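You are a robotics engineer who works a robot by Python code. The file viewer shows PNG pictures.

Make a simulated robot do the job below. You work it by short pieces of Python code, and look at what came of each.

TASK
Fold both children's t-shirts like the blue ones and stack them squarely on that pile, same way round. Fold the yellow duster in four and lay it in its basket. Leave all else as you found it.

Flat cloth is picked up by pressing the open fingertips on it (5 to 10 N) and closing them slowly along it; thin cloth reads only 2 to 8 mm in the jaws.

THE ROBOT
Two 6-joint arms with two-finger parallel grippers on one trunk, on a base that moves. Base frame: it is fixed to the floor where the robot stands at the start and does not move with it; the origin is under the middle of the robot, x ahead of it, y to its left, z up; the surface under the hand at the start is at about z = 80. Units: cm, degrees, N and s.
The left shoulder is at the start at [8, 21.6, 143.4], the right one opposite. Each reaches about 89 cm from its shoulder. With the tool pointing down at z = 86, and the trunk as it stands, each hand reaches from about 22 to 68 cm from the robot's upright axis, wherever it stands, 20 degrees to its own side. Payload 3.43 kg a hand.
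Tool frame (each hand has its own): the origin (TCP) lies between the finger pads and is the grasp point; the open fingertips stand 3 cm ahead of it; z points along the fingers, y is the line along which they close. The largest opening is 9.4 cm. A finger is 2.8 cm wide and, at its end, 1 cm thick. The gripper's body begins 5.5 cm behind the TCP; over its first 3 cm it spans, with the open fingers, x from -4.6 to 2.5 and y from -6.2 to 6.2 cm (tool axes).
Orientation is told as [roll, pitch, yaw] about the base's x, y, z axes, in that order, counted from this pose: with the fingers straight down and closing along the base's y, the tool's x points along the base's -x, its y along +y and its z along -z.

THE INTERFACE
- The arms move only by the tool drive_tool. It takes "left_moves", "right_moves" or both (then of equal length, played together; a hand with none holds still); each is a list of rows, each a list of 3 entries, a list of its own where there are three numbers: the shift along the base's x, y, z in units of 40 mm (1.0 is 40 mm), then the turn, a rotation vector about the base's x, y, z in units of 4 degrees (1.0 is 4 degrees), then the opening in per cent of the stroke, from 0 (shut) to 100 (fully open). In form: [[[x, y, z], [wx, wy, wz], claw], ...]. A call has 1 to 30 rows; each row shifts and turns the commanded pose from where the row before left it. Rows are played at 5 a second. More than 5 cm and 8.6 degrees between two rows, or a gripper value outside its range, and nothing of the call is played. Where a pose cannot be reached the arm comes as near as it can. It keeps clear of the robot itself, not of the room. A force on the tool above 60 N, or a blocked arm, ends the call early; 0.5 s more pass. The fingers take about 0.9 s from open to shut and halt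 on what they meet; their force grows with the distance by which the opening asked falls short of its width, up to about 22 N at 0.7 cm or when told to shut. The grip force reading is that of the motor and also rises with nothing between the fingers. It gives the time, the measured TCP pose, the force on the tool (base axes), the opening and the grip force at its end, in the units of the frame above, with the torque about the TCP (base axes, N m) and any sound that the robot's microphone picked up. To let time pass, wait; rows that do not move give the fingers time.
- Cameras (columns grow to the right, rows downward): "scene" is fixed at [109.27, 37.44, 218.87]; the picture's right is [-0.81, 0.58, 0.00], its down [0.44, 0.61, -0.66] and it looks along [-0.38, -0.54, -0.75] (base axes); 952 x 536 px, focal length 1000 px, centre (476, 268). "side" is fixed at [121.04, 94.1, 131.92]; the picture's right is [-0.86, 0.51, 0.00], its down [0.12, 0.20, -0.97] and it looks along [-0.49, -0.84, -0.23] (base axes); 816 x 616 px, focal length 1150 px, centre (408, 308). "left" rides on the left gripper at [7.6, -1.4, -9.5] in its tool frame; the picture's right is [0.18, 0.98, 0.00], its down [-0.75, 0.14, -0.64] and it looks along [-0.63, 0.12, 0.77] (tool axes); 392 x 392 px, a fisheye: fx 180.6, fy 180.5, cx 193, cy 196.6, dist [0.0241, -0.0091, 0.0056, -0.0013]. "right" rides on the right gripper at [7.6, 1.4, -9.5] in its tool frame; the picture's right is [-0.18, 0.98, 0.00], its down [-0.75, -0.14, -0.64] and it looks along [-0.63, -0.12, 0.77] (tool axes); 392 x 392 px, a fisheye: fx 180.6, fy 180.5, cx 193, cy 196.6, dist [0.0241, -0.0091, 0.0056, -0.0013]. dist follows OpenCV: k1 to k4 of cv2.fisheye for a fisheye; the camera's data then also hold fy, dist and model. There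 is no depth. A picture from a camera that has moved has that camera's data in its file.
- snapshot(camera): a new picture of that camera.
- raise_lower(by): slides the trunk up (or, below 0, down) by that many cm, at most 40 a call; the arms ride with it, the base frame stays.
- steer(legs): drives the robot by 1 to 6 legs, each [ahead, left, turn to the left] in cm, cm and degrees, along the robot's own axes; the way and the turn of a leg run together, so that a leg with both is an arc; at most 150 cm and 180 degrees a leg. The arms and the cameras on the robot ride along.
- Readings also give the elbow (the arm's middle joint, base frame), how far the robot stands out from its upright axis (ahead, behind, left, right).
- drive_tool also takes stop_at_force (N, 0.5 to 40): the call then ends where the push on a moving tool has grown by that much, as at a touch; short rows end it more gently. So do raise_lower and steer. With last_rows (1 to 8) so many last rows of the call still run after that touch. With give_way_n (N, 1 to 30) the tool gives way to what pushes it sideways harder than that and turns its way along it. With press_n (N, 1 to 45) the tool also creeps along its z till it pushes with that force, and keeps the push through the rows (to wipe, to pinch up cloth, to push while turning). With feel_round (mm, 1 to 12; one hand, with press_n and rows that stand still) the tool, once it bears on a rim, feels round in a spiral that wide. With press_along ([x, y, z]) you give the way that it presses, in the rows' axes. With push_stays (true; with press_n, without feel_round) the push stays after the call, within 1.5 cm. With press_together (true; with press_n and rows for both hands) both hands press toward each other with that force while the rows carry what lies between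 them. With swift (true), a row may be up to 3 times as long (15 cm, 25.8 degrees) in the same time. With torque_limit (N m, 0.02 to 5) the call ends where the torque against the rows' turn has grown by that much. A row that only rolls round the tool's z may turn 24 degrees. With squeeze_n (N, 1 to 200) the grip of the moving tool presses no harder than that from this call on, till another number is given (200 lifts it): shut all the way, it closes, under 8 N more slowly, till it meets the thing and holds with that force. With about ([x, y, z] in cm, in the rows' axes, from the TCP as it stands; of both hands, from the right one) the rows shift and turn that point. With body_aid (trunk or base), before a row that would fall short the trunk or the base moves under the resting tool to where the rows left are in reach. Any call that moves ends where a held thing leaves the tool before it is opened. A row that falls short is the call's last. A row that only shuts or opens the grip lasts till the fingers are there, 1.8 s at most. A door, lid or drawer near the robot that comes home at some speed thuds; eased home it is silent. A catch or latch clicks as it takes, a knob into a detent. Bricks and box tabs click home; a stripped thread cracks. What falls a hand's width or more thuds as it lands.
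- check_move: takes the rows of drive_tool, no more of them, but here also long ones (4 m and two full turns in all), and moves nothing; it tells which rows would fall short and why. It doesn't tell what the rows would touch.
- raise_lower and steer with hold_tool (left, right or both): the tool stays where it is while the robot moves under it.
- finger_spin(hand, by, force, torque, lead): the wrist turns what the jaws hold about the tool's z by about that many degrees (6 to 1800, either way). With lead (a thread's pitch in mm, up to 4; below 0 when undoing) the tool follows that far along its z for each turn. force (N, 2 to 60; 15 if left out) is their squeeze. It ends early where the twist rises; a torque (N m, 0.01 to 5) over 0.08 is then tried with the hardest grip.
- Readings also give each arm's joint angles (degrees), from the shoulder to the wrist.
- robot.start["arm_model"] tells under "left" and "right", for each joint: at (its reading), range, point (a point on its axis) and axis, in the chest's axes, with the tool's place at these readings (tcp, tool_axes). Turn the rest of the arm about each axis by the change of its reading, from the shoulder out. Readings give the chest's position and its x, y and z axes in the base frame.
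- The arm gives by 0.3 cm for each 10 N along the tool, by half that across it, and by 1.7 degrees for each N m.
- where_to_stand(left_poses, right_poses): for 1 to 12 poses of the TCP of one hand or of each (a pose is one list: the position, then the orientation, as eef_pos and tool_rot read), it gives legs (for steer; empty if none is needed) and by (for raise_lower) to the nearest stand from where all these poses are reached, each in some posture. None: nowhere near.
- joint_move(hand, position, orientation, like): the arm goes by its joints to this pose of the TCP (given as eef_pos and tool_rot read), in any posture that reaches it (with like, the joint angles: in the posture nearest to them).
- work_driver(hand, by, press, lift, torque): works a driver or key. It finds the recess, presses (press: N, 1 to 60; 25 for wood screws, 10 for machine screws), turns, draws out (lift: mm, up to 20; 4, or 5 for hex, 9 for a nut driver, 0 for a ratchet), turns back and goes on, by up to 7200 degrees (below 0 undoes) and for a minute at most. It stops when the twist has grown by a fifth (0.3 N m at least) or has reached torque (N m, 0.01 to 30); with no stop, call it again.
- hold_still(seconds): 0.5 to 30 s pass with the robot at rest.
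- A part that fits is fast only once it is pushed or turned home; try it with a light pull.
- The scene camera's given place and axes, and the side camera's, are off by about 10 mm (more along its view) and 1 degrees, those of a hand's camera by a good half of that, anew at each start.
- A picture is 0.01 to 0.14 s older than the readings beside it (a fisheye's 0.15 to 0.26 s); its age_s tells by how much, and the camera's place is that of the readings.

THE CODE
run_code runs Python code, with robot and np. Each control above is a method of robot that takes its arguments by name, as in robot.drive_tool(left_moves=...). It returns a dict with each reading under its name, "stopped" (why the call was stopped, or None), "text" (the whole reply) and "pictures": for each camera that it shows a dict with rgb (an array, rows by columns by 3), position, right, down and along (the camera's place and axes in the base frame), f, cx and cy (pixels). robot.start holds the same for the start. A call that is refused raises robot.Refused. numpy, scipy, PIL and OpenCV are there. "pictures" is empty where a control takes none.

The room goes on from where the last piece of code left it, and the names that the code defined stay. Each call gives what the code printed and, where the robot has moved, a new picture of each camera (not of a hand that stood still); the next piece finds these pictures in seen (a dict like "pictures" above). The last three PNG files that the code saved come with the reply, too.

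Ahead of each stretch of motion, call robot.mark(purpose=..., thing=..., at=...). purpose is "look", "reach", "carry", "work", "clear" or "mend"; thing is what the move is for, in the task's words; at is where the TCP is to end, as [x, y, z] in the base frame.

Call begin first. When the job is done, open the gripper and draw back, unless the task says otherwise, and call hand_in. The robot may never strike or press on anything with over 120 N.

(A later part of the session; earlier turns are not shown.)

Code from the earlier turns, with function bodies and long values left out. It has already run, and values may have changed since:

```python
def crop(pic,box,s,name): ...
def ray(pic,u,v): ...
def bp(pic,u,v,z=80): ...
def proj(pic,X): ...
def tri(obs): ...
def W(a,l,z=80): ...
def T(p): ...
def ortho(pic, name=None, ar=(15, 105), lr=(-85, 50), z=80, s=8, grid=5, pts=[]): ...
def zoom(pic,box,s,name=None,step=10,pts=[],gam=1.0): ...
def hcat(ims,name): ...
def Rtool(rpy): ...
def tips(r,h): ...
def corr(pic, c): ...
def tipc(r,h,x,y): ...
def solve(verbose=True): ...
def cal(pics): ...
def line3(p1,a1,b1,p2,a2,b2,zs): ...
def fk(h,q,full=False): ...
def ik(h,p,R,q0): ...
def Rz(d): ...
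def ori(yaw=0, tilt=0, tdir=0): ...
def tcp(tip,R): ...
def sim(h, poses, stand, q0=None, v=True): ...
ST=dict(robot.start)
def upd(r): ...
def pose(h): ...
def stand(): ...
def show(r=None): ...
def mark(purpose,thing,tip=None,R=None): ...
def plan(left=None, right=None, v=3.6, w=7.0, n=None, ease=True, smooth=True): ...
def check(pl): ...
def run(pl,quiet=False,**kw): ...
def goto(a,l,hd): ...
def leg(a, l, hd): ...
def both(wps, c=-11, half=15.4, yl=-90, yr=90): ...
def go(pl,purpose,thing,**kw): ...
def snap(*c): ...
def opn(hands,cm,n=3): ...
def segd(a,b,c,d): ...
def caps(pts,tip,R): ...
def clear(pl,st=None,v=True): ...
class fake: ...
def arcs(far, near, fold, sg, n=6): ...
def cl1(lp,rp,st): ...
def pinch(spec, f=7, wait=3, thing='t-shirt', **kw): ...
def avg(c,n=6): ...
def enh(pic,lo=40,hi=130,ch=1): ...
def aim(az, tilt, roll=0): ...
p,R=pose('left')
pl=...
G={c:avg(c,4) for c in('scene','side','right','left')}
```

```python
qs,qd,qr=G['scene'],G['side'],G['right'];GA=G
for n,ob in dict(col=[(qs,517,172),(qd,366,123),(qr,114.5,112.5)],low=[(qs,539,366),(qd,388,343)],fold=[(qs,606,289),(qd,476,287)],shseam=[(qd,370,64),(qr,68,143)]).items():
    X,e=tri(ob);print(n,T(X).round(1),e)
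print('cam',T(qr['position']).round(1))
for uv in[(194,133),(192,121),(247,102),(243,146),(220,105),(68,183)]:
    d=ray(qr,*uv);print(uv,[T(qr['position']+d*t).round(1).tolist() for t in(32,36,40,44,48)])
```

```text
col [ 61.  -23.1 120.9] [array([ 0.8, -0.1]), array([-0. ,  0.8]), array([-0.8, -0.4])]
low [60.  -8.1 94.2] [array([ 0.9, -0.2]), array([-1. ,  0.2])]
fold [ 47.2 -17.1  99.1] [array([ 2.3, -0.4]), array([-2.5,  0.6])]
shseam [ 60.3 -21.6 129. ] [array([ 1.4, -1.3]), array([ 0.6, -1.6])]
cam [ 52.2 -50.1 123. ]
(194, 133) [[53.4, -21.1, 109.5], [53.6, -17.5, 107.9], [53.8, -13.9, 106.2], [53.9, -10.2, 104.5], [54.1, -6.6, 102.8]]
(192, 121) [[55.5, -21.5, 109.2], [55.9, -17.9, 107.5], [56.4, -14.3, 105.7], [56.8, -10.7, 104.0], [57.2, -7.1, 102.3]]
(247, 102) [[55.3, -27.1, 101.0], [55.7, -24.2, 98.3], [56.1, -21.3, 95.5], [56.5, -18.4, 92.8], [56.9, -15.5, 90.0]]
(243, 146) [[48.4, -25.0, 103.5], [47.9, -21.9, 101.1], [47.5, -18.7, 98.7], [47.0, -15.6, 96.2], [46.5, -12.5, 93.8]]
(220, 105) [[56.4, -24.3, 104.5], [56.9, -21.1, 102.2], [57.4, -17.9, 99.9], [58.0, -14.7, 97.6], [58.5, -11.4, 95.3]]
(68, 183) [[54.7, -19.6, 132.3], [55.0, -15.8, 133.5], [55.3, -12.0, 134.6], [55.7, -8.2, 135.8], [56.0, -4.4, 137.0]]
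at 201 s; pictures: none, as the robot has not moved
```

```python
hcat([zoom(G['side'],(355,0,430,140),7,step=10,gam=.55),zoom(G['scene'],(510,100,610,230),7,step=10,gam=.55)],'a.png')
for n,ob in dict(bend=[(qs,529,133),(qd,363,10),(qr,47,156)],seamEdge=[(qd,369,65),(qr,68,143)],seamIn=[(qd,394,55),(qr,74,170)]).items():
    X,e=tri(ob);print(n,T(X).round(1),e)
for az in(-80,-90,-100):
    for tip in[(52,-12,127),(48,-14,127)]:
        sim('left',[(tip,aim(az,70,0))],stand(),ST['left_joint angles'])
for az,t,ro in((70,70,90),(80,70,0),(80,70,180),(95,80,0),(60,70,0)):sim('right',[((50,-21,122),aim(az,t,ro))],stand(),ST['right_joint angles'])
```

```text
bend [ 61.8 -14.6 135.6] [array([-0.1, -0.3]), array([ 0.1, -0.2]), array([ 0.3, -0.1])]
seamEdge [ 60.3 -21.6 129. ] [array([ 1.9, -1.8]), array([ 0.8, -2.2])]
seamIn [ 56.6 -21.1 130. ] [array([ 5.2, -0.4]), array([-1.5, -4.1])]
left [ 52 -12 127] q [  13.    7.  129.   78. -106.  -46.] err 0.0 elb [ 24.   4. 115.] wr [ 48.  10. 135.]
left [ 48 -14 127] q [  11.    1.  136.   77. -105.  -44.] err 0.0 elb [ 20.   3. 114.] wr [ 44.   8. 135.]
left [ 52 -12 127] q [  12.   12.  122.   83. -112.  -50.] err 0.0 elb [ 27.   5. 116.] wr [ 52.  10. 135.]
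left [ 48 -14 127] q [  10.    6.  130.   83. -111.  -47.] err 0.0 elb [ 24.   4. 115.] wr [ 48.   8. 135.]
left [ 52 -12 127] q [  10.   16.  115.   87. -115.  -53.] err 1.6 elb [ 29.   5. 116.] wr [ 55.   9. 134.]
left [ 48 -14 127] q [   8.   11.  123.   87. -115.  -50.] err 0.9 elb [ 26.   4. 115.] wr [ 52.   7. 135.]
right [ 50 -21 122] q [   2.   -8.  135.   64.  -89. -140.] err 0.0 elb [ 15. -41. 114.] wr [ 42. -42. 130.]
right [ 50 -21 122] q [  4.  -2. 129.  70. -97. -53.] err 0.0 elb [ 19. -41. 114.] wr [ 46. -43. 130.]
right [ 50 -21 122] q [  -2.   18.  147.   72. -115. -172.] err 19.7 elb [ 31. -40. 117.] wr [ 43. -40. 147.]
right [ 50 -21 122] q [   5.    4.  114.   86. -104.  -63.] err 0.0 elb [ 22. -41. 114.] wr [ 52. -44. 126.]
right [ 50 -21 122] q [ -1. -13. 140.  55. -79. -44.] err 0.0 elb [ 11. -41. 114.] wr [ 39. -40. 130.]
at 201 s; pictures: a.png
```

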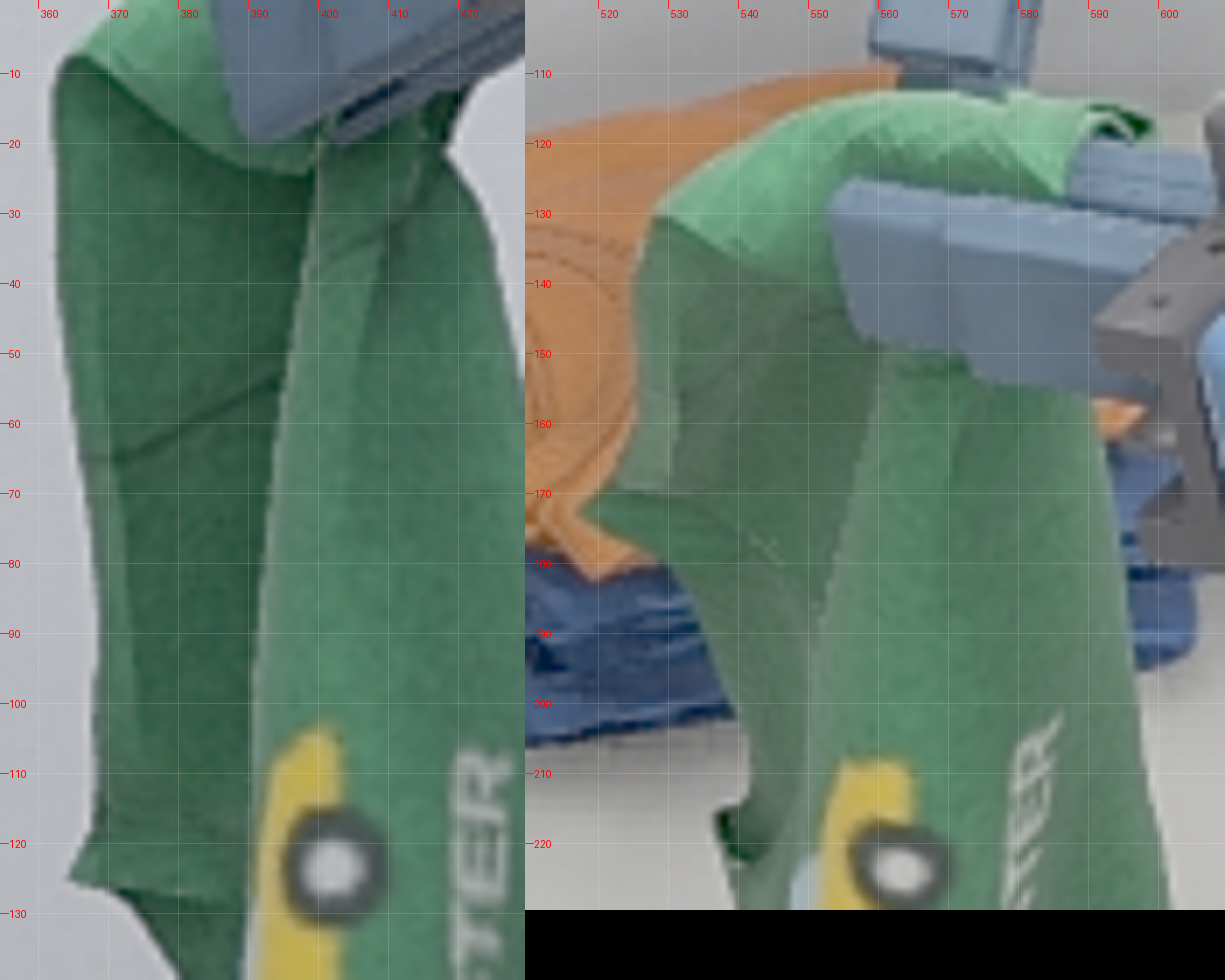

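```python
pl=plan(left=[((59,-14,129),aim(-30,55,55)),((58,-14,121.5),ori(85,40,-10))],right=[((52,-36,116),aim(72,68,45),6),((55,-29,114),aim(80,75,0),6)],v=2.4,w=6);clear(pl)
go(pl,'work','green t-shirt');upd(robot.hold_still(seconds=1.0))
G=snap('scene','side','left','right')
zoom(G['scene'],(480,160,640,400),4.5,'a.png',step=20,gam=.6);zoom(G['side'],(330,90,490,330),4.5,'b.png',step=20,gam=.6)
```

```text
clear [28, 28, 27, 27, 27, 27, 26, 26, 26, 25, 25, 25, 24, 24, 23, 23, 22, 21, 20, 19, 17, 16, 15, 15]
left err max 0.0 dq max [2. 1. 1. 3. 1. 6.] end q [ -27.   10.  137.  -11. -107.  105.]
right err max 0.0 dq max [2. 1. 1. 1. 1. 4.] end q [  17.    2.  105.   77. -101.  -75.]
left tip [ 58.  -14.1 121.5] z [ 0.63 -0.11 -0.77] x [-0.1  -0.99  0.06] open 0.74 gf 4.4 F [1.3, 1.0, 0.2] q [ -27.   10.  137.  -12. -107.  105.]
right tip [ 55. -29. 114.] z [ 0.17  0.95 -0.26] x [-0.04 -0.25 -0.97] open 5.89 gf 0.2 F [-2.9, -0.5, 4.3] q [  17.    2.  105.   78. -101.  -75.]
stand [ 8.100e+00 -1.910e+01 -1.000e-01  1.503e+02] t 206.4
at 208 s; pictures: scene, right, left, side, a.png, b.png
```

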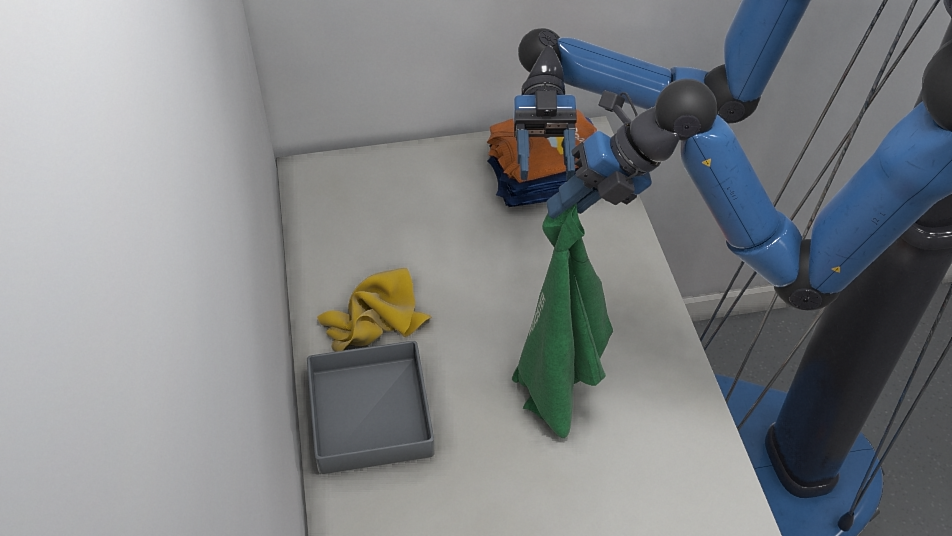

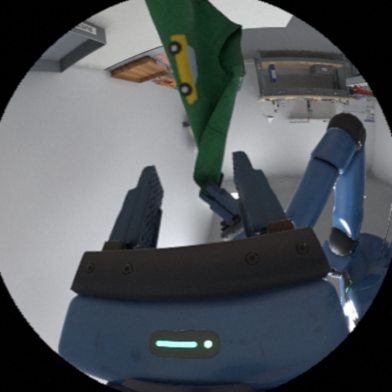

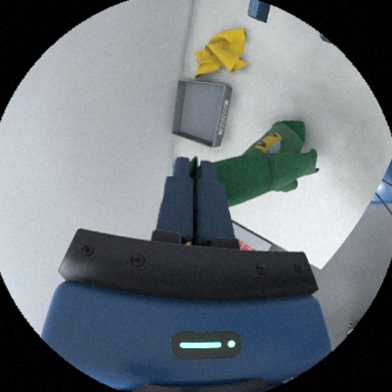

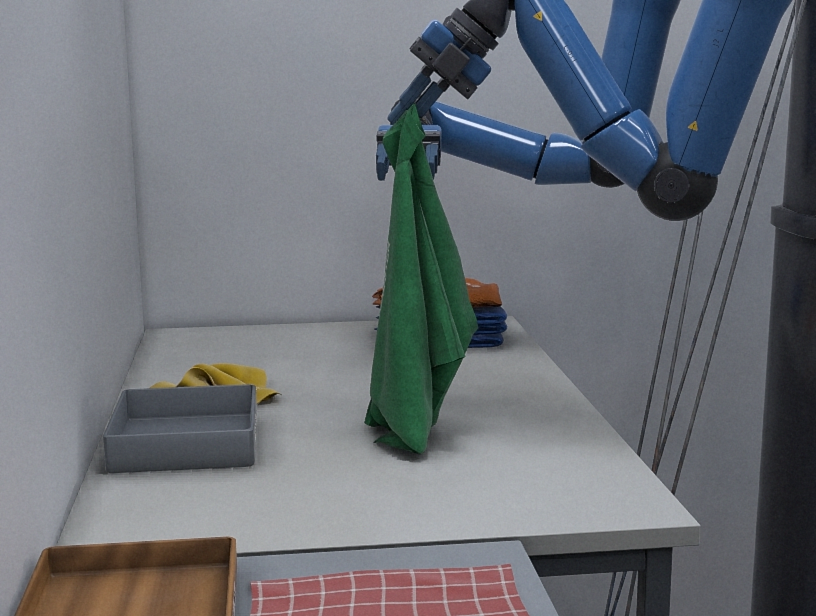

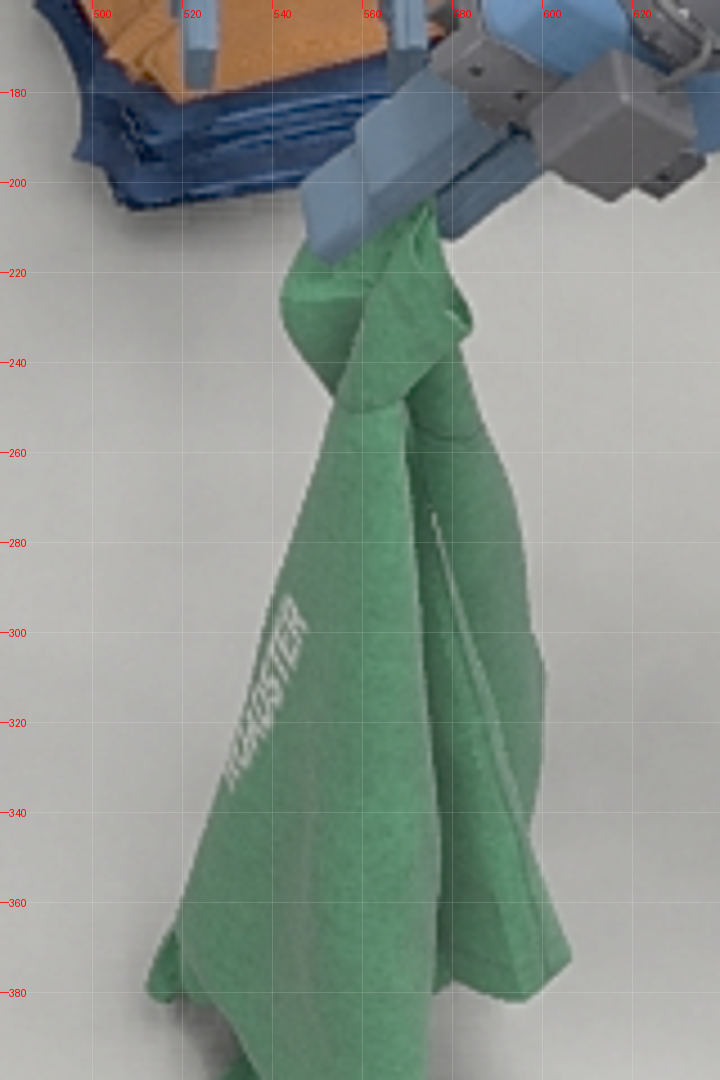

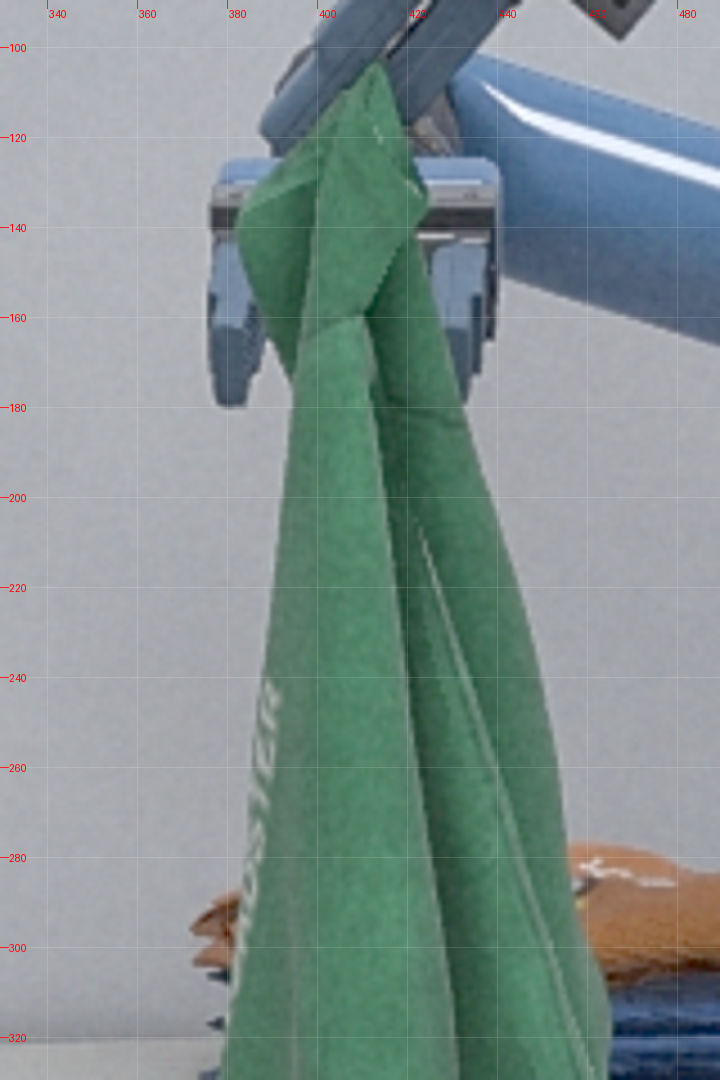

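```python
G={c:avg(c,3) for c in('scene','side','right','left')};qs,qd,qr,ql=G['scene'],G['side'],G['right'],G['left']
zoom(qr,(150,10,260,220),5,'a.png',step=10,gam=.5);zoom(ql,(180,110,330,220),7,'b.png',step=10,gam=.5)
for n,ob in dict(bulge=[(qs,542,226),(qd,382,139)],cuffc=[(qs,584.5,232),(qd,424.5,134)],seam=[(qs,587,257),(qd,433,184)],pit=[(qs,569,249),(qd,410,160)],hem=[(qs,606,372),(qd,463,357)]).items():
    X,e=tri(ob);print(n,T(X).round(1),e,'r',proj(qr,X).round(),'l',proj(ql,X).round())
```

```text
bulge [ 59.8 -13.3 119.7] [array([-0.3,  0. ]), array([0.5, 0. ])] r [193. 176.] l [189. 168.]
cuffc [ 54.6 -10.4 120.5] [array([-0.7,  0.1]), array([ 0.8, -0.1])] r [223. 172.] l [224. 222.]
seam [ 53.5 -11.4 114. ] [array([-0.5,  0.1]), array([ 0.6, -0.1])] r [225. 138.] l [264. 193.]
pit [ 56.5 -10.6 117.2] [array([-0.5,  0.1]), array([ 0.7, -0. ])] r [211. 157.] l [225. 198.]
hem [50.2 -6.2 92.5] [array([-1.6,  0.3]), array([ 2. , -0.4])] r [224.  28.] l [298. 186.]
at 212 s; pictures: a.png, b.png
```

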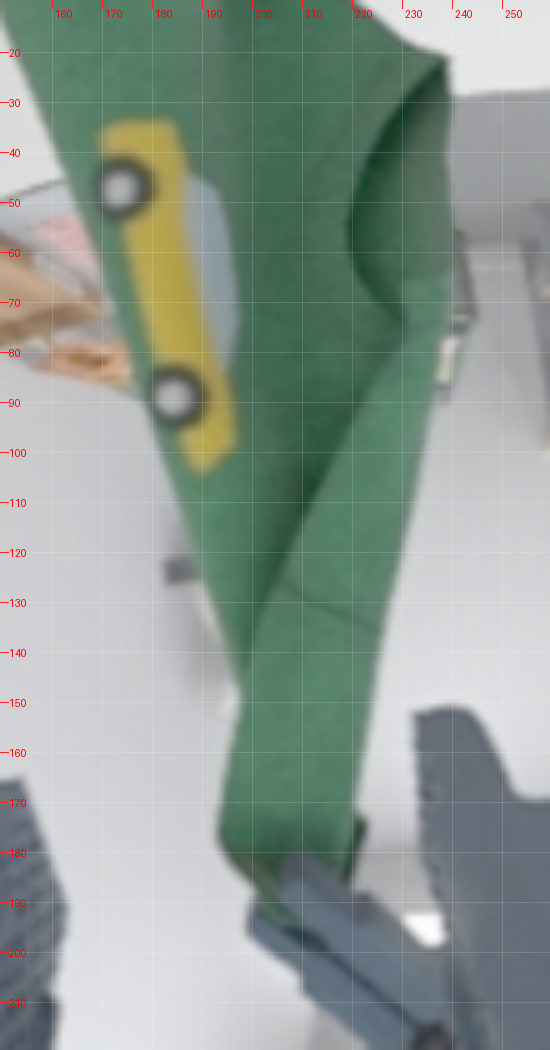

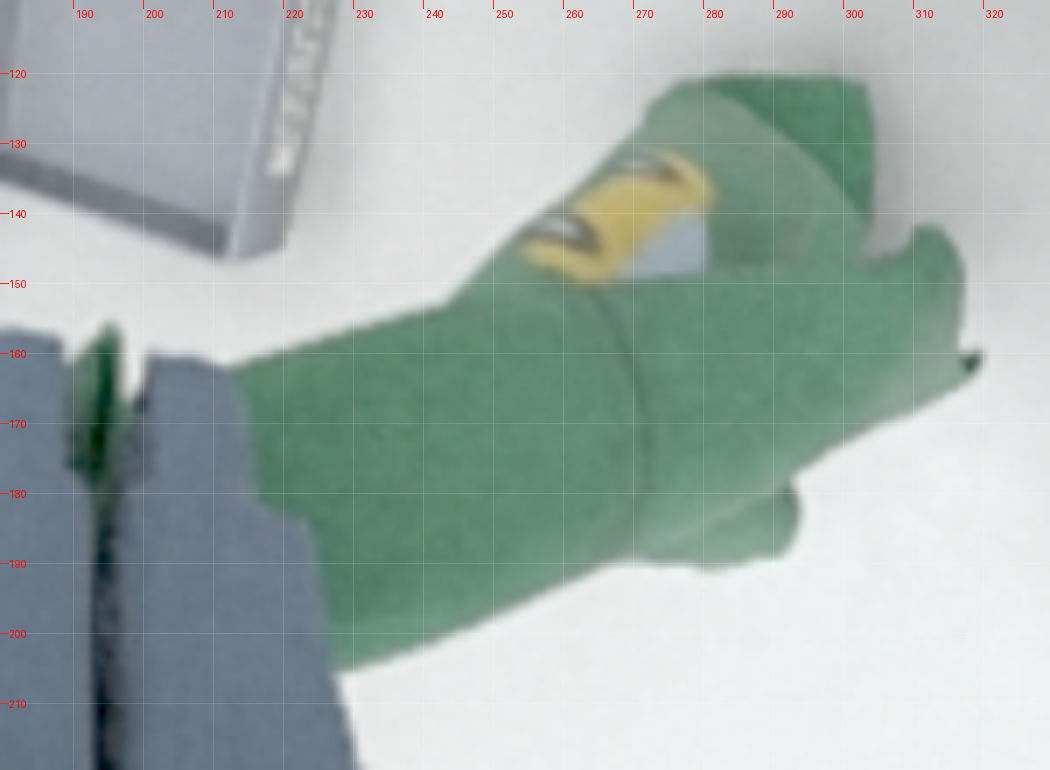

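```python
pl=plan(left=[((59,-14,123),ori(152,36,5))],right=[((52,-25,115),aim(62,82,0),5.5),((50.5,-23,116.5),aim(48,86,0),5.5)][-1:],v=2.0,w=5);clear(pl)
go(pl,'reach','green t-shirt');upd(robot.hold_still(seconds=1.0))
G=snap('scene','side','left','right');qs,qd,qr,ql=G['scene'],G['side'],G['right'],G['left']
hcat([zoom(G['scene'],(500,160,640,330),4.5,step=20,gam=.6),zoom(G['side'],(340,80,480,250),4.5,step=20,gam=.6)],'a.png');zoom(qr,(120,10,290,250),4,'b.png',step=20,gam=.5)
```

```text
clear [15, 15, 14, 14, 14, 13, 13, 13, 12, 12, 11, 11, 10, 10, 10, 10]
left err max 0.5 dq max [0. 1. 1. 1. 1. 5.] end q [ -31.   17.  131.  -23. -115.  167.]
right err max 0.0 dq max [3. 2. 2. 0. 5. 0.] end q [ -1. -27. 127.  76. -49. -73.]
left tip [ 59.  -14.  122.8] z [ 0.59  0.05 -0.8 ] x [ 0.72 -0.49  0.5 ] open 0.74 gf 5.2 F [-0.7, 1.0, 0.1] q [ -31.   17.  131.  -23. -115.  167.]
right tip [ 50.5 -23.  116.5] z [ 0.67  0.74 -0.07] x [-0.05 -0.05 -1.  ] open 5.61 gf 0.0 F [-2.6, -1.2, 4.3] q [ -1. -27. 127.  75. -49. -72.]
stand [ 8.000e+00 -1.910e+01 -1.000e-01  1.503e+02] t 215.8
at 217 s; pictures: scene, right, left, side, a.png, b.png
```

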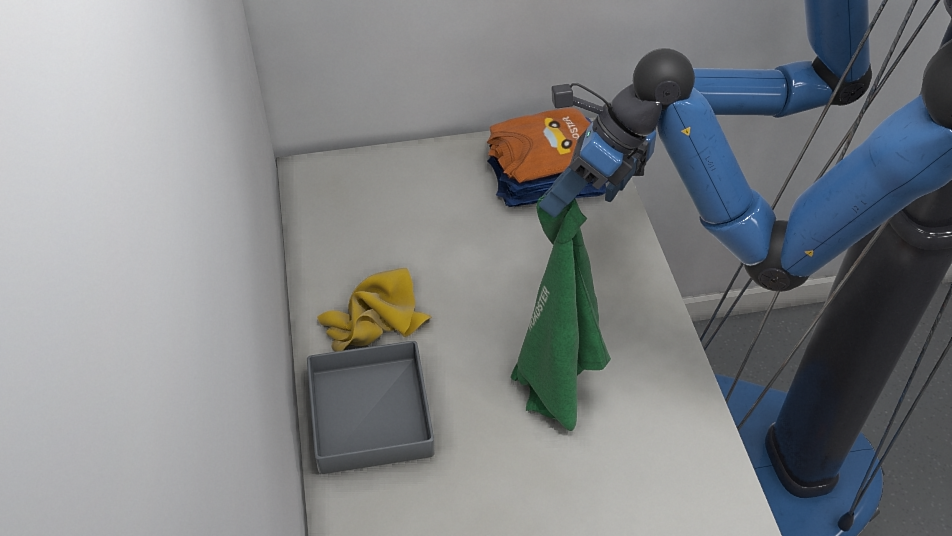

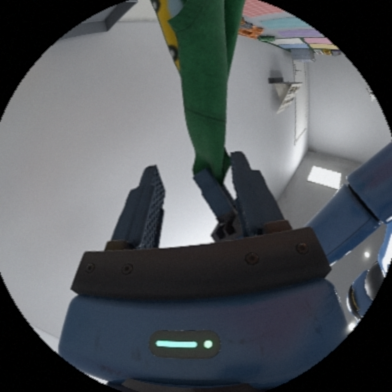

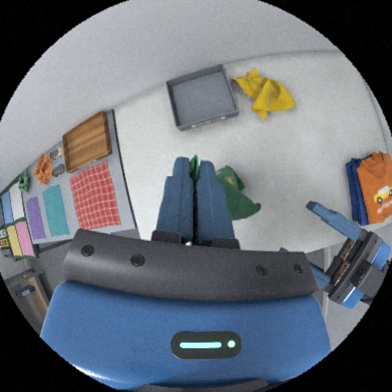

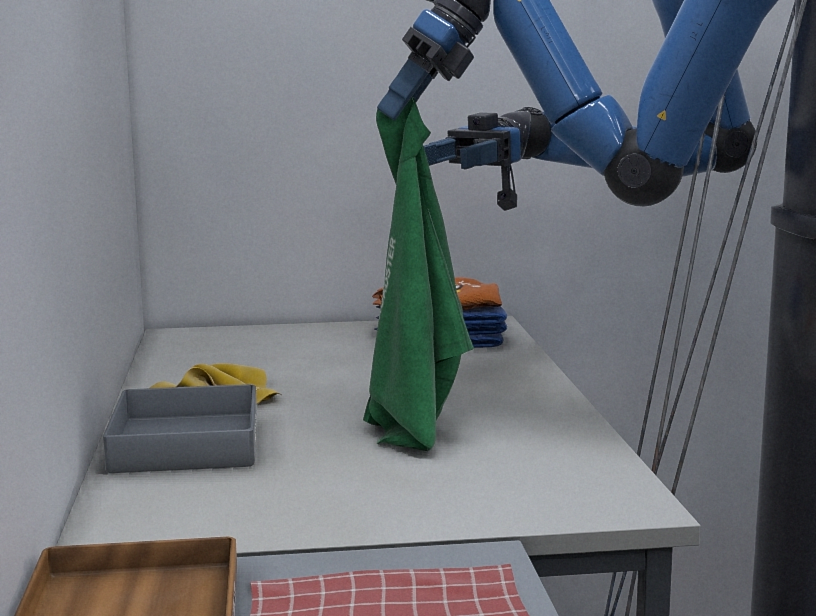

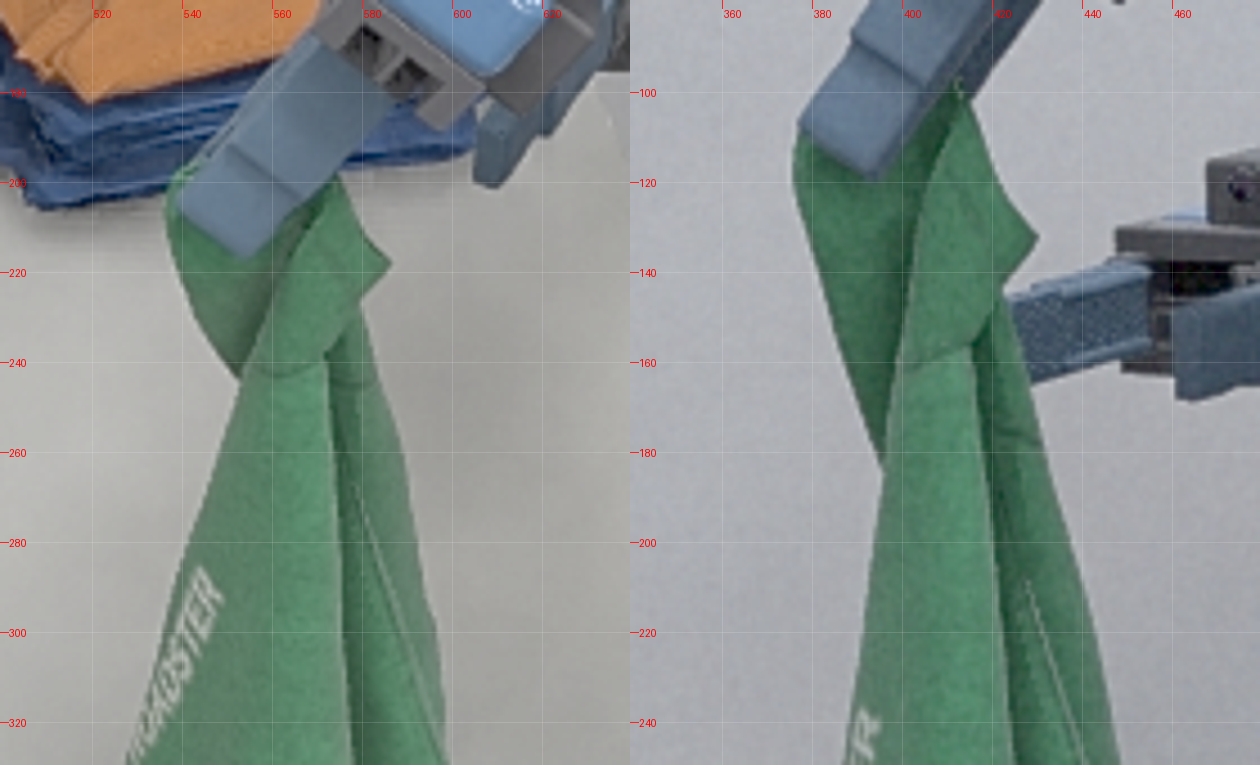

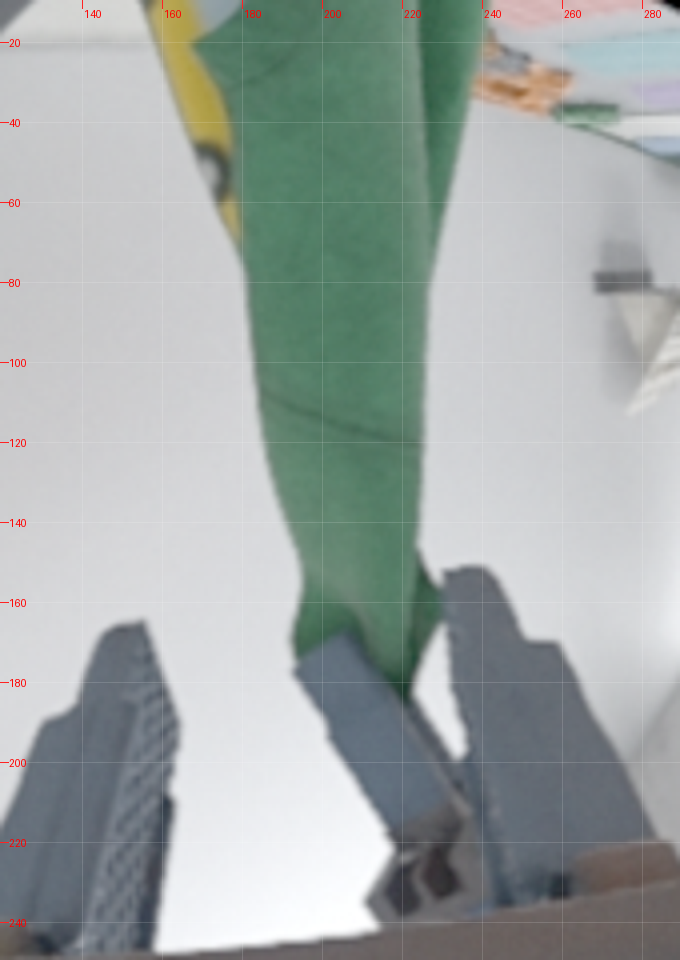

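```python
for uv in[(184,108),(190,135),(168,20),(225,120)]:
    d=ray(qr,*uv);print(uv)
    for t in(18,20,22,24,26):
        X=qr['position']+d*t;print('  ',T(X).round(1),'side',proj(qd,X).round(),'scene',proj(qs,X).round(),'left',proj(ql,X).round())
zoom(ql,(190,140,290,240),8,'b.png',step=10,gam=.5)
```

```text
(184, 108)
   [ 54.1 -19.4 112. ] side [420. 192.] scene [567. 227.] left [257. 202.]
   [ 55.6 -18.  112.3] side [411. 191.] scene [560. 234.] left [246. 194.]
   [ 57.  -16.7 112.5] side [401. 191.] scene [553. 241.] left [233. 186.]
   [ 58.5 -15.3 112.8] side [392. 191.] scene [545. 248.] left [221. 177.]
   [ 59.9 -14.  113. ] side [381. 191.] scene [537. 255.] left [208. 169.]
(190, 135)
   [ 53.7 -19.7 114.7] side [423. 171.] scene [571. 212.] left [263. 207.]
   [ 55.1 -18.4 115.2] side [414. 169.] scene [564. 217.] left [251. 199.]
   [ 56.5 -17.1 115.8] side [404. 166.] scene [556. 223.] left [238. 190.]
   [ 57.9 -15.8 116.3] side [395. 163.] scene [549. 228.] left [224. 181.]
   [ 59.3 -14.5 116.9] side [385. 160.] scene [542. 233.] left [209. 171.]
(168, 20)
   [ 53.2 -19.9 103.5] side [427. 253.] scene [569. 262.] left [255. 201.]
   [ 54.5 -18.6 102.8] side [419. 260.] scene [562. 273.] left [247. 195.]
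   [ 55.8 -17.2 102.1] side [410. 267.] scene [555. 283.] left [238. 189.]
   [ 57.2 -15.9 101.4] side [402. 275.] scene [549. 294.] left [230. 184.]
   [ 58.5 -14.6 100.7] side [393. 282.] scene [542. 305.] left [222. 179.]
(225, 120)
   [ 51.1 -17.2 113.8] side [445. 180.] scene [592. 226.] left [247. 230.]
   [ 52.3 -15.6 114.3] side [438. 178.] scene [587. 233.] left [233. 225.]
   [ 53.4 -14.  114.7] side [431. 176.] scene [583. 240.] left [219. 219.]
   [ 54.5 -12.4 115.1] side [424. 175.] scene [578. 248.] left [204. 214.]
   [ 55.6 -10.8 115.6] side [417. 173.] scene [573. 255.] left [189. 208.]
at 217 s; pictures: b.png
```

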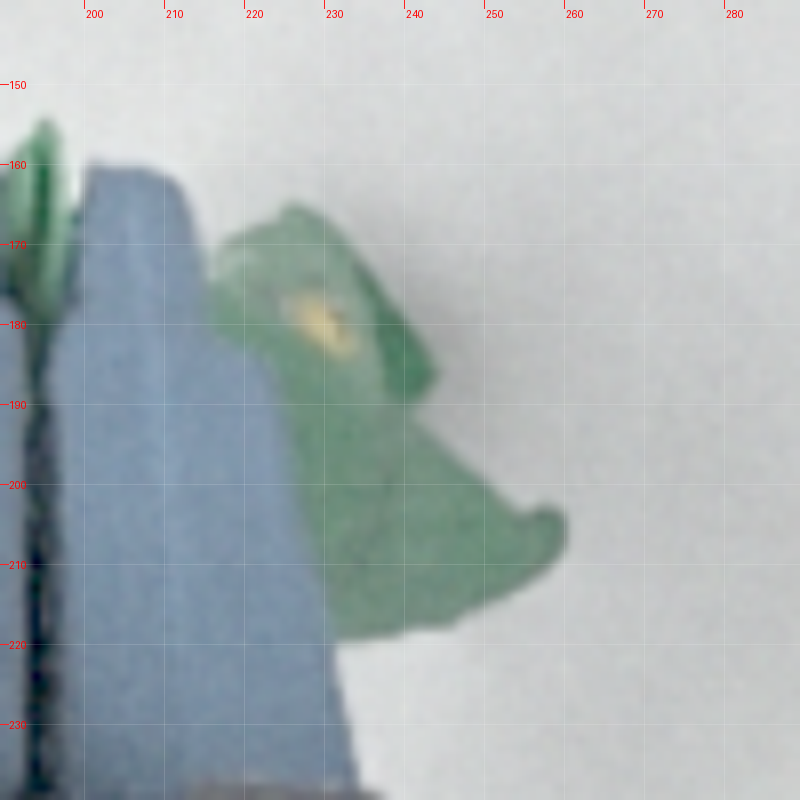

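```python
pl=plan(left=[((58,-14,124.5),ori(48,46,-15))],right=[((53,-27,117),aim(72,84,0),5.5)],v=2.0,w=6);clear(pl)
go(pl,'mend','green t-shirt');upd(robot.hold_still(seconds=1.0))
G=snap('scene','side','left','right');qs,qd,qr,ql=G['scene'],G['side'],G['right'],G['left']
hcat([zoom(G['scene'],(500,150,640,330),4.5,step=20,gam=.6),zoom(G['side'],(340,70,480,250),4.5,step=20,gam=.6)],'a.png');hcat([zoom(qr,(140,10,270,220),4.5,step=20,gam=.5),zoom(ql,(170,70,330,230),4.5,step=20,gam=.5)],'b.png')
```

```text
clear [9, 9, 9, 10, 10, 10, 11, 11, 11, 12, 12, 12, 12, 13, 13, 13, 13, 13, 13, 13]
left err max 0.1 dq max [1. 1. 1. 2. 1. 6.] end q [ -25.    9.  141.   -8. -105.   68.]
right err max 0.0 dq max [2. 1. 1. 1. 3. 0.] end q [ 16.  -7. 113.  84. -90. -73.]
left tip [ 57.9 -13.9 124.8] z [ 0.7  -0.18 -0.69] x [-0.53 -0.78 -0.33] open 0.74 gf 5.1 F [0.2, 0.8, -1.4] q [ -26.    9.  142.   -9. -105.   68.]
right tip [ 53.  -26.9 117.1] z [ 0.31  0.95 -0.1 ] x [-0.03 -0.1  -0.99] open 5.61 gf 0.0 F [-3.5, 1.6, 4.3] q [ 16.  -7. 113.  84. -90. -73.]
stand [ 8.100e+00 -1.910e+01 -1.000e-01  1.503e+02] t 221.2
at 222 s; pictures: scene, right, left, side, a.png, b.png
```

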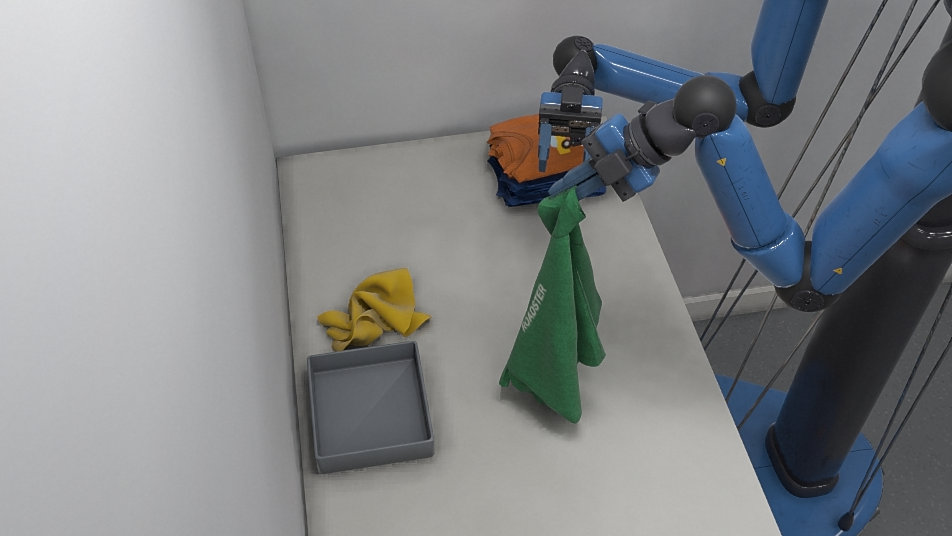

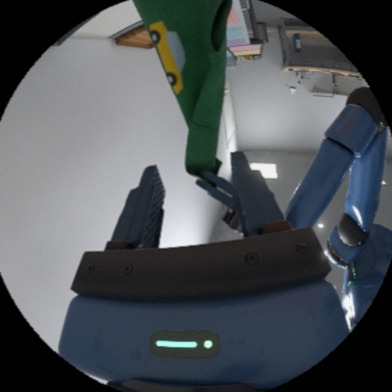

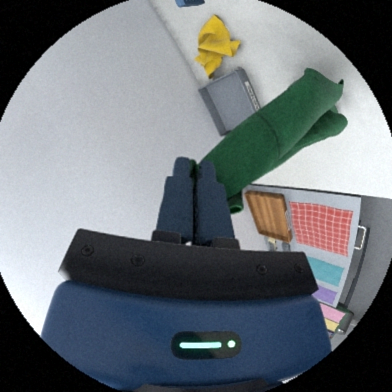

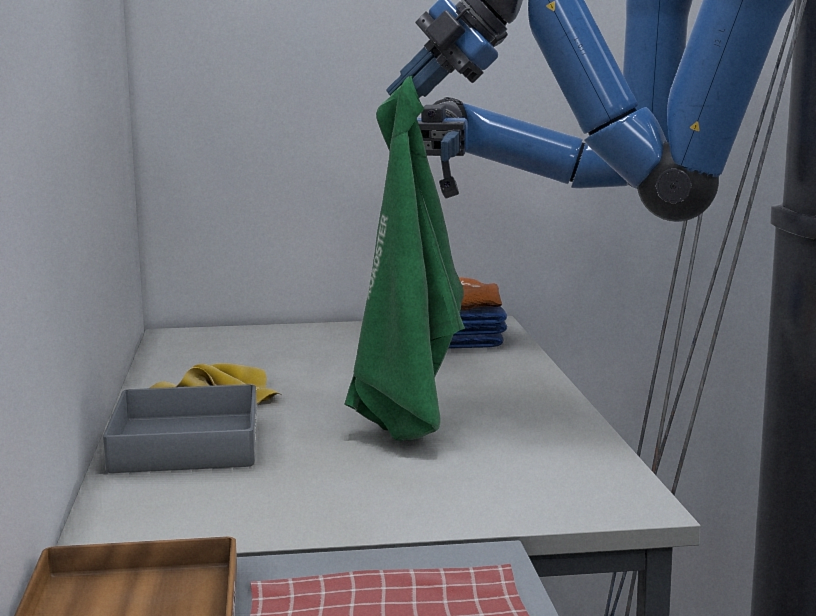

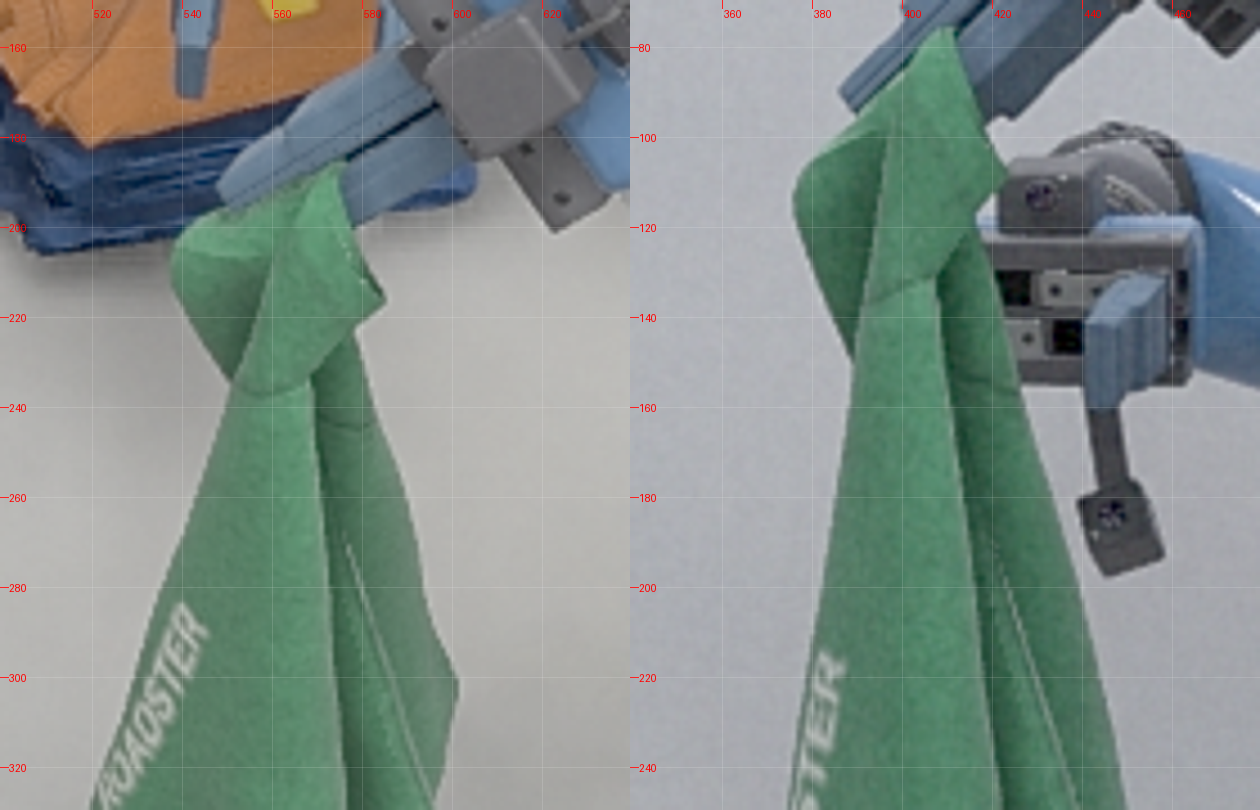

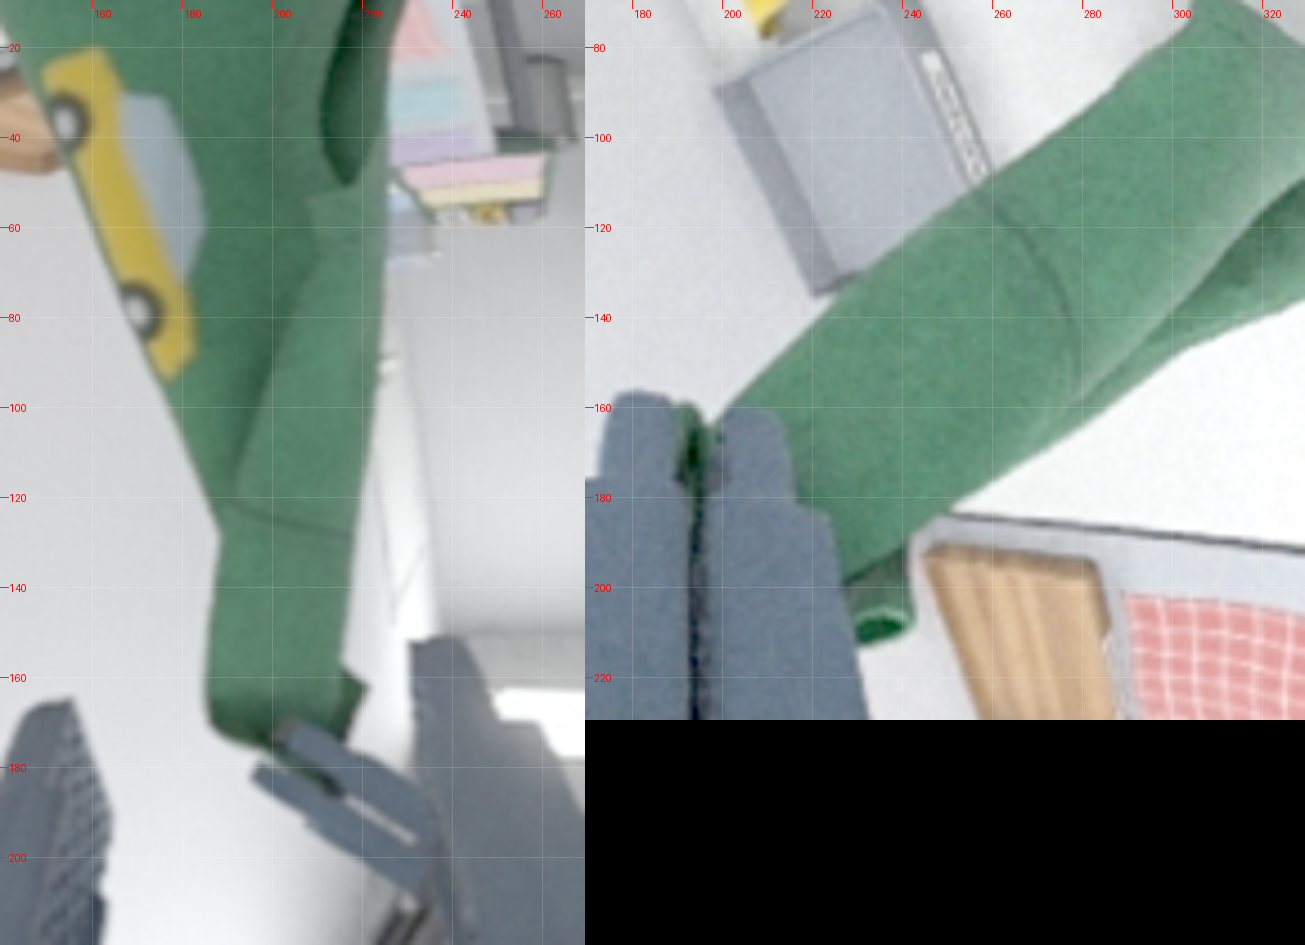

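```python
for n,ob in dict(edge=[(qr,193,121),(ql,256,112)],mid=[(qr,207,126),(ql,270,127)],fold=[(qr,217,129),(ql,279,150)],foldb=[(qs,582.5,244),(qd,426,157)],col=[(qr,207.5,54),(ql,308,69)],bulge=[(qs,537.5,207),(qd,375.5,113),(qr,185.5,165)],chest=[(qs,551,235),(qd,391,137)],wheel=[(qr,170,78.5),(qs,524,285)]).items():
    X,e=tri(ob);print(n,T(X).round(1),e)
```

```text
edge [ 56.8 -15.5 115.2] [array([-0.1,  0.1]), array([0.2, 0. ])]
mid [ 55.2 -14.1 116.4] [array([ 0.7, -0.5]), array([-1.2, -0.1])]
fold [ 54.4 -12.1 117.5] [array([ 0.5, -0.3]), array([-0.9, -0. ])]
foldb [ 54.5 -10.9 117.5] [array([-0.1, -0. ]), array([0.2, 0. ])]
col [ 52.4 -18.1 107.2] [array([ 1.8, -0.7]), array([-1.6,  0.1])]
bulge [ 60.4 -13.7 122.9] [array([-0.1,  0.9]), array([1.2, 0.1]), array([-0.7,  0.8])]
chest [ 58.9 -11.1 120.1] [array([ 0.4, -0.1]), array([-0.4,  0.2])]
wheel [ 61.3 -12.  108.7] [array([-5.2,  1.9]), array([5.7, 1.6])]
at 222 s; pictures: none, as the robot has not moved
```

```python
p,R=pose('left')
for yw,t in((-55,56),(-55,60),(-50,56)):
    Rn=aim(-15+yw,t,63);sim('left',[((55,-14,124.5),Rn)],stand(),ST['left_joint angles'])
Rn=aim(-70,58,63)
pl=plan(left=[((55,-14,124.5),Rn)],right=[((50.5,-25,116.5),aim(78,88,0),5)],v=2.0,w=4.5);clear(pl)
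go(pl,'mend','green t-shirt');upd(robot.hold_still(seconds=1.5))
G=snap('scene','side','left','right');qs,qd,qr,ql=G['scene'],G['side'],G['right'],G['left']
hcat([zoom(G['scene'],(510,150,650,330),4.5,step=20,gam=.6),zoom(G['side'],(350,70,490,250),4.5,step=20,gam=.6)],'a.png');hcat([zoom(qr,(140,10,270,220),4.5,step=20,gam=.5),zoom(ql,(170,70,330,230),4.5,step=20,gam=.5)],'b.png')
```

```text
left [ 55. -14. 124.] q [   3.    9.  132.   56. -107.   24.] err 0.0 elb [ 26.   3. 115.] wr [ 48.   4. 138.]
left [ 55. -14. 124.] q [   5.    7.  131.   59. -103.   22.] err 0.0 elb [ 24.   3. 115.] wr [ 48.   5. 136.]
left [ 55. -14. 124.] q [   2.    7.  135.   52. -104.   27.] err 0.0 elb [ 24.   3. 115.] wr [ 47.   4. 138.]
clear [13, 13, 13, 13, 13, 13, 13, 13, 13, 13, 13, 13, 13, 13, 13, 13]
left err max 0.0 dq max [3. 1. 2. 5. 1. 4.] end q [   4.    8.  132.   58. -105.   23.]
right err max 0.0 dq max [0. 0. 0. 0. 0. 0.] end q [ 14.  -8. 111.  88. -92. -77.]
left tip [ 55.  -13.9 124.5] z [ 0.29 -0.8  -0.53] x [-0.92 -0.08 -0.38] open 0.74 gf 5.2 F [0.5, -0.3, -0.4] q [   4.    8.  132.   58. -105.   23.]
right tip [ 50.5 -25.  116.5] z [ 0.21  0.98 -0.04] x [-0.01 -0.04 -1.  ] open 4.99 gf 0.0 F [-3.1, -0.1, 4.4] q [ 14.  -8. 111.  88. -92. -77.]
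stand [ 8.000e+00 -1.910e+01 -1.000e-01  1.503e+02] t 225.6
at 227 s; pictures: scene, right, left, side, a.png, b.png
```

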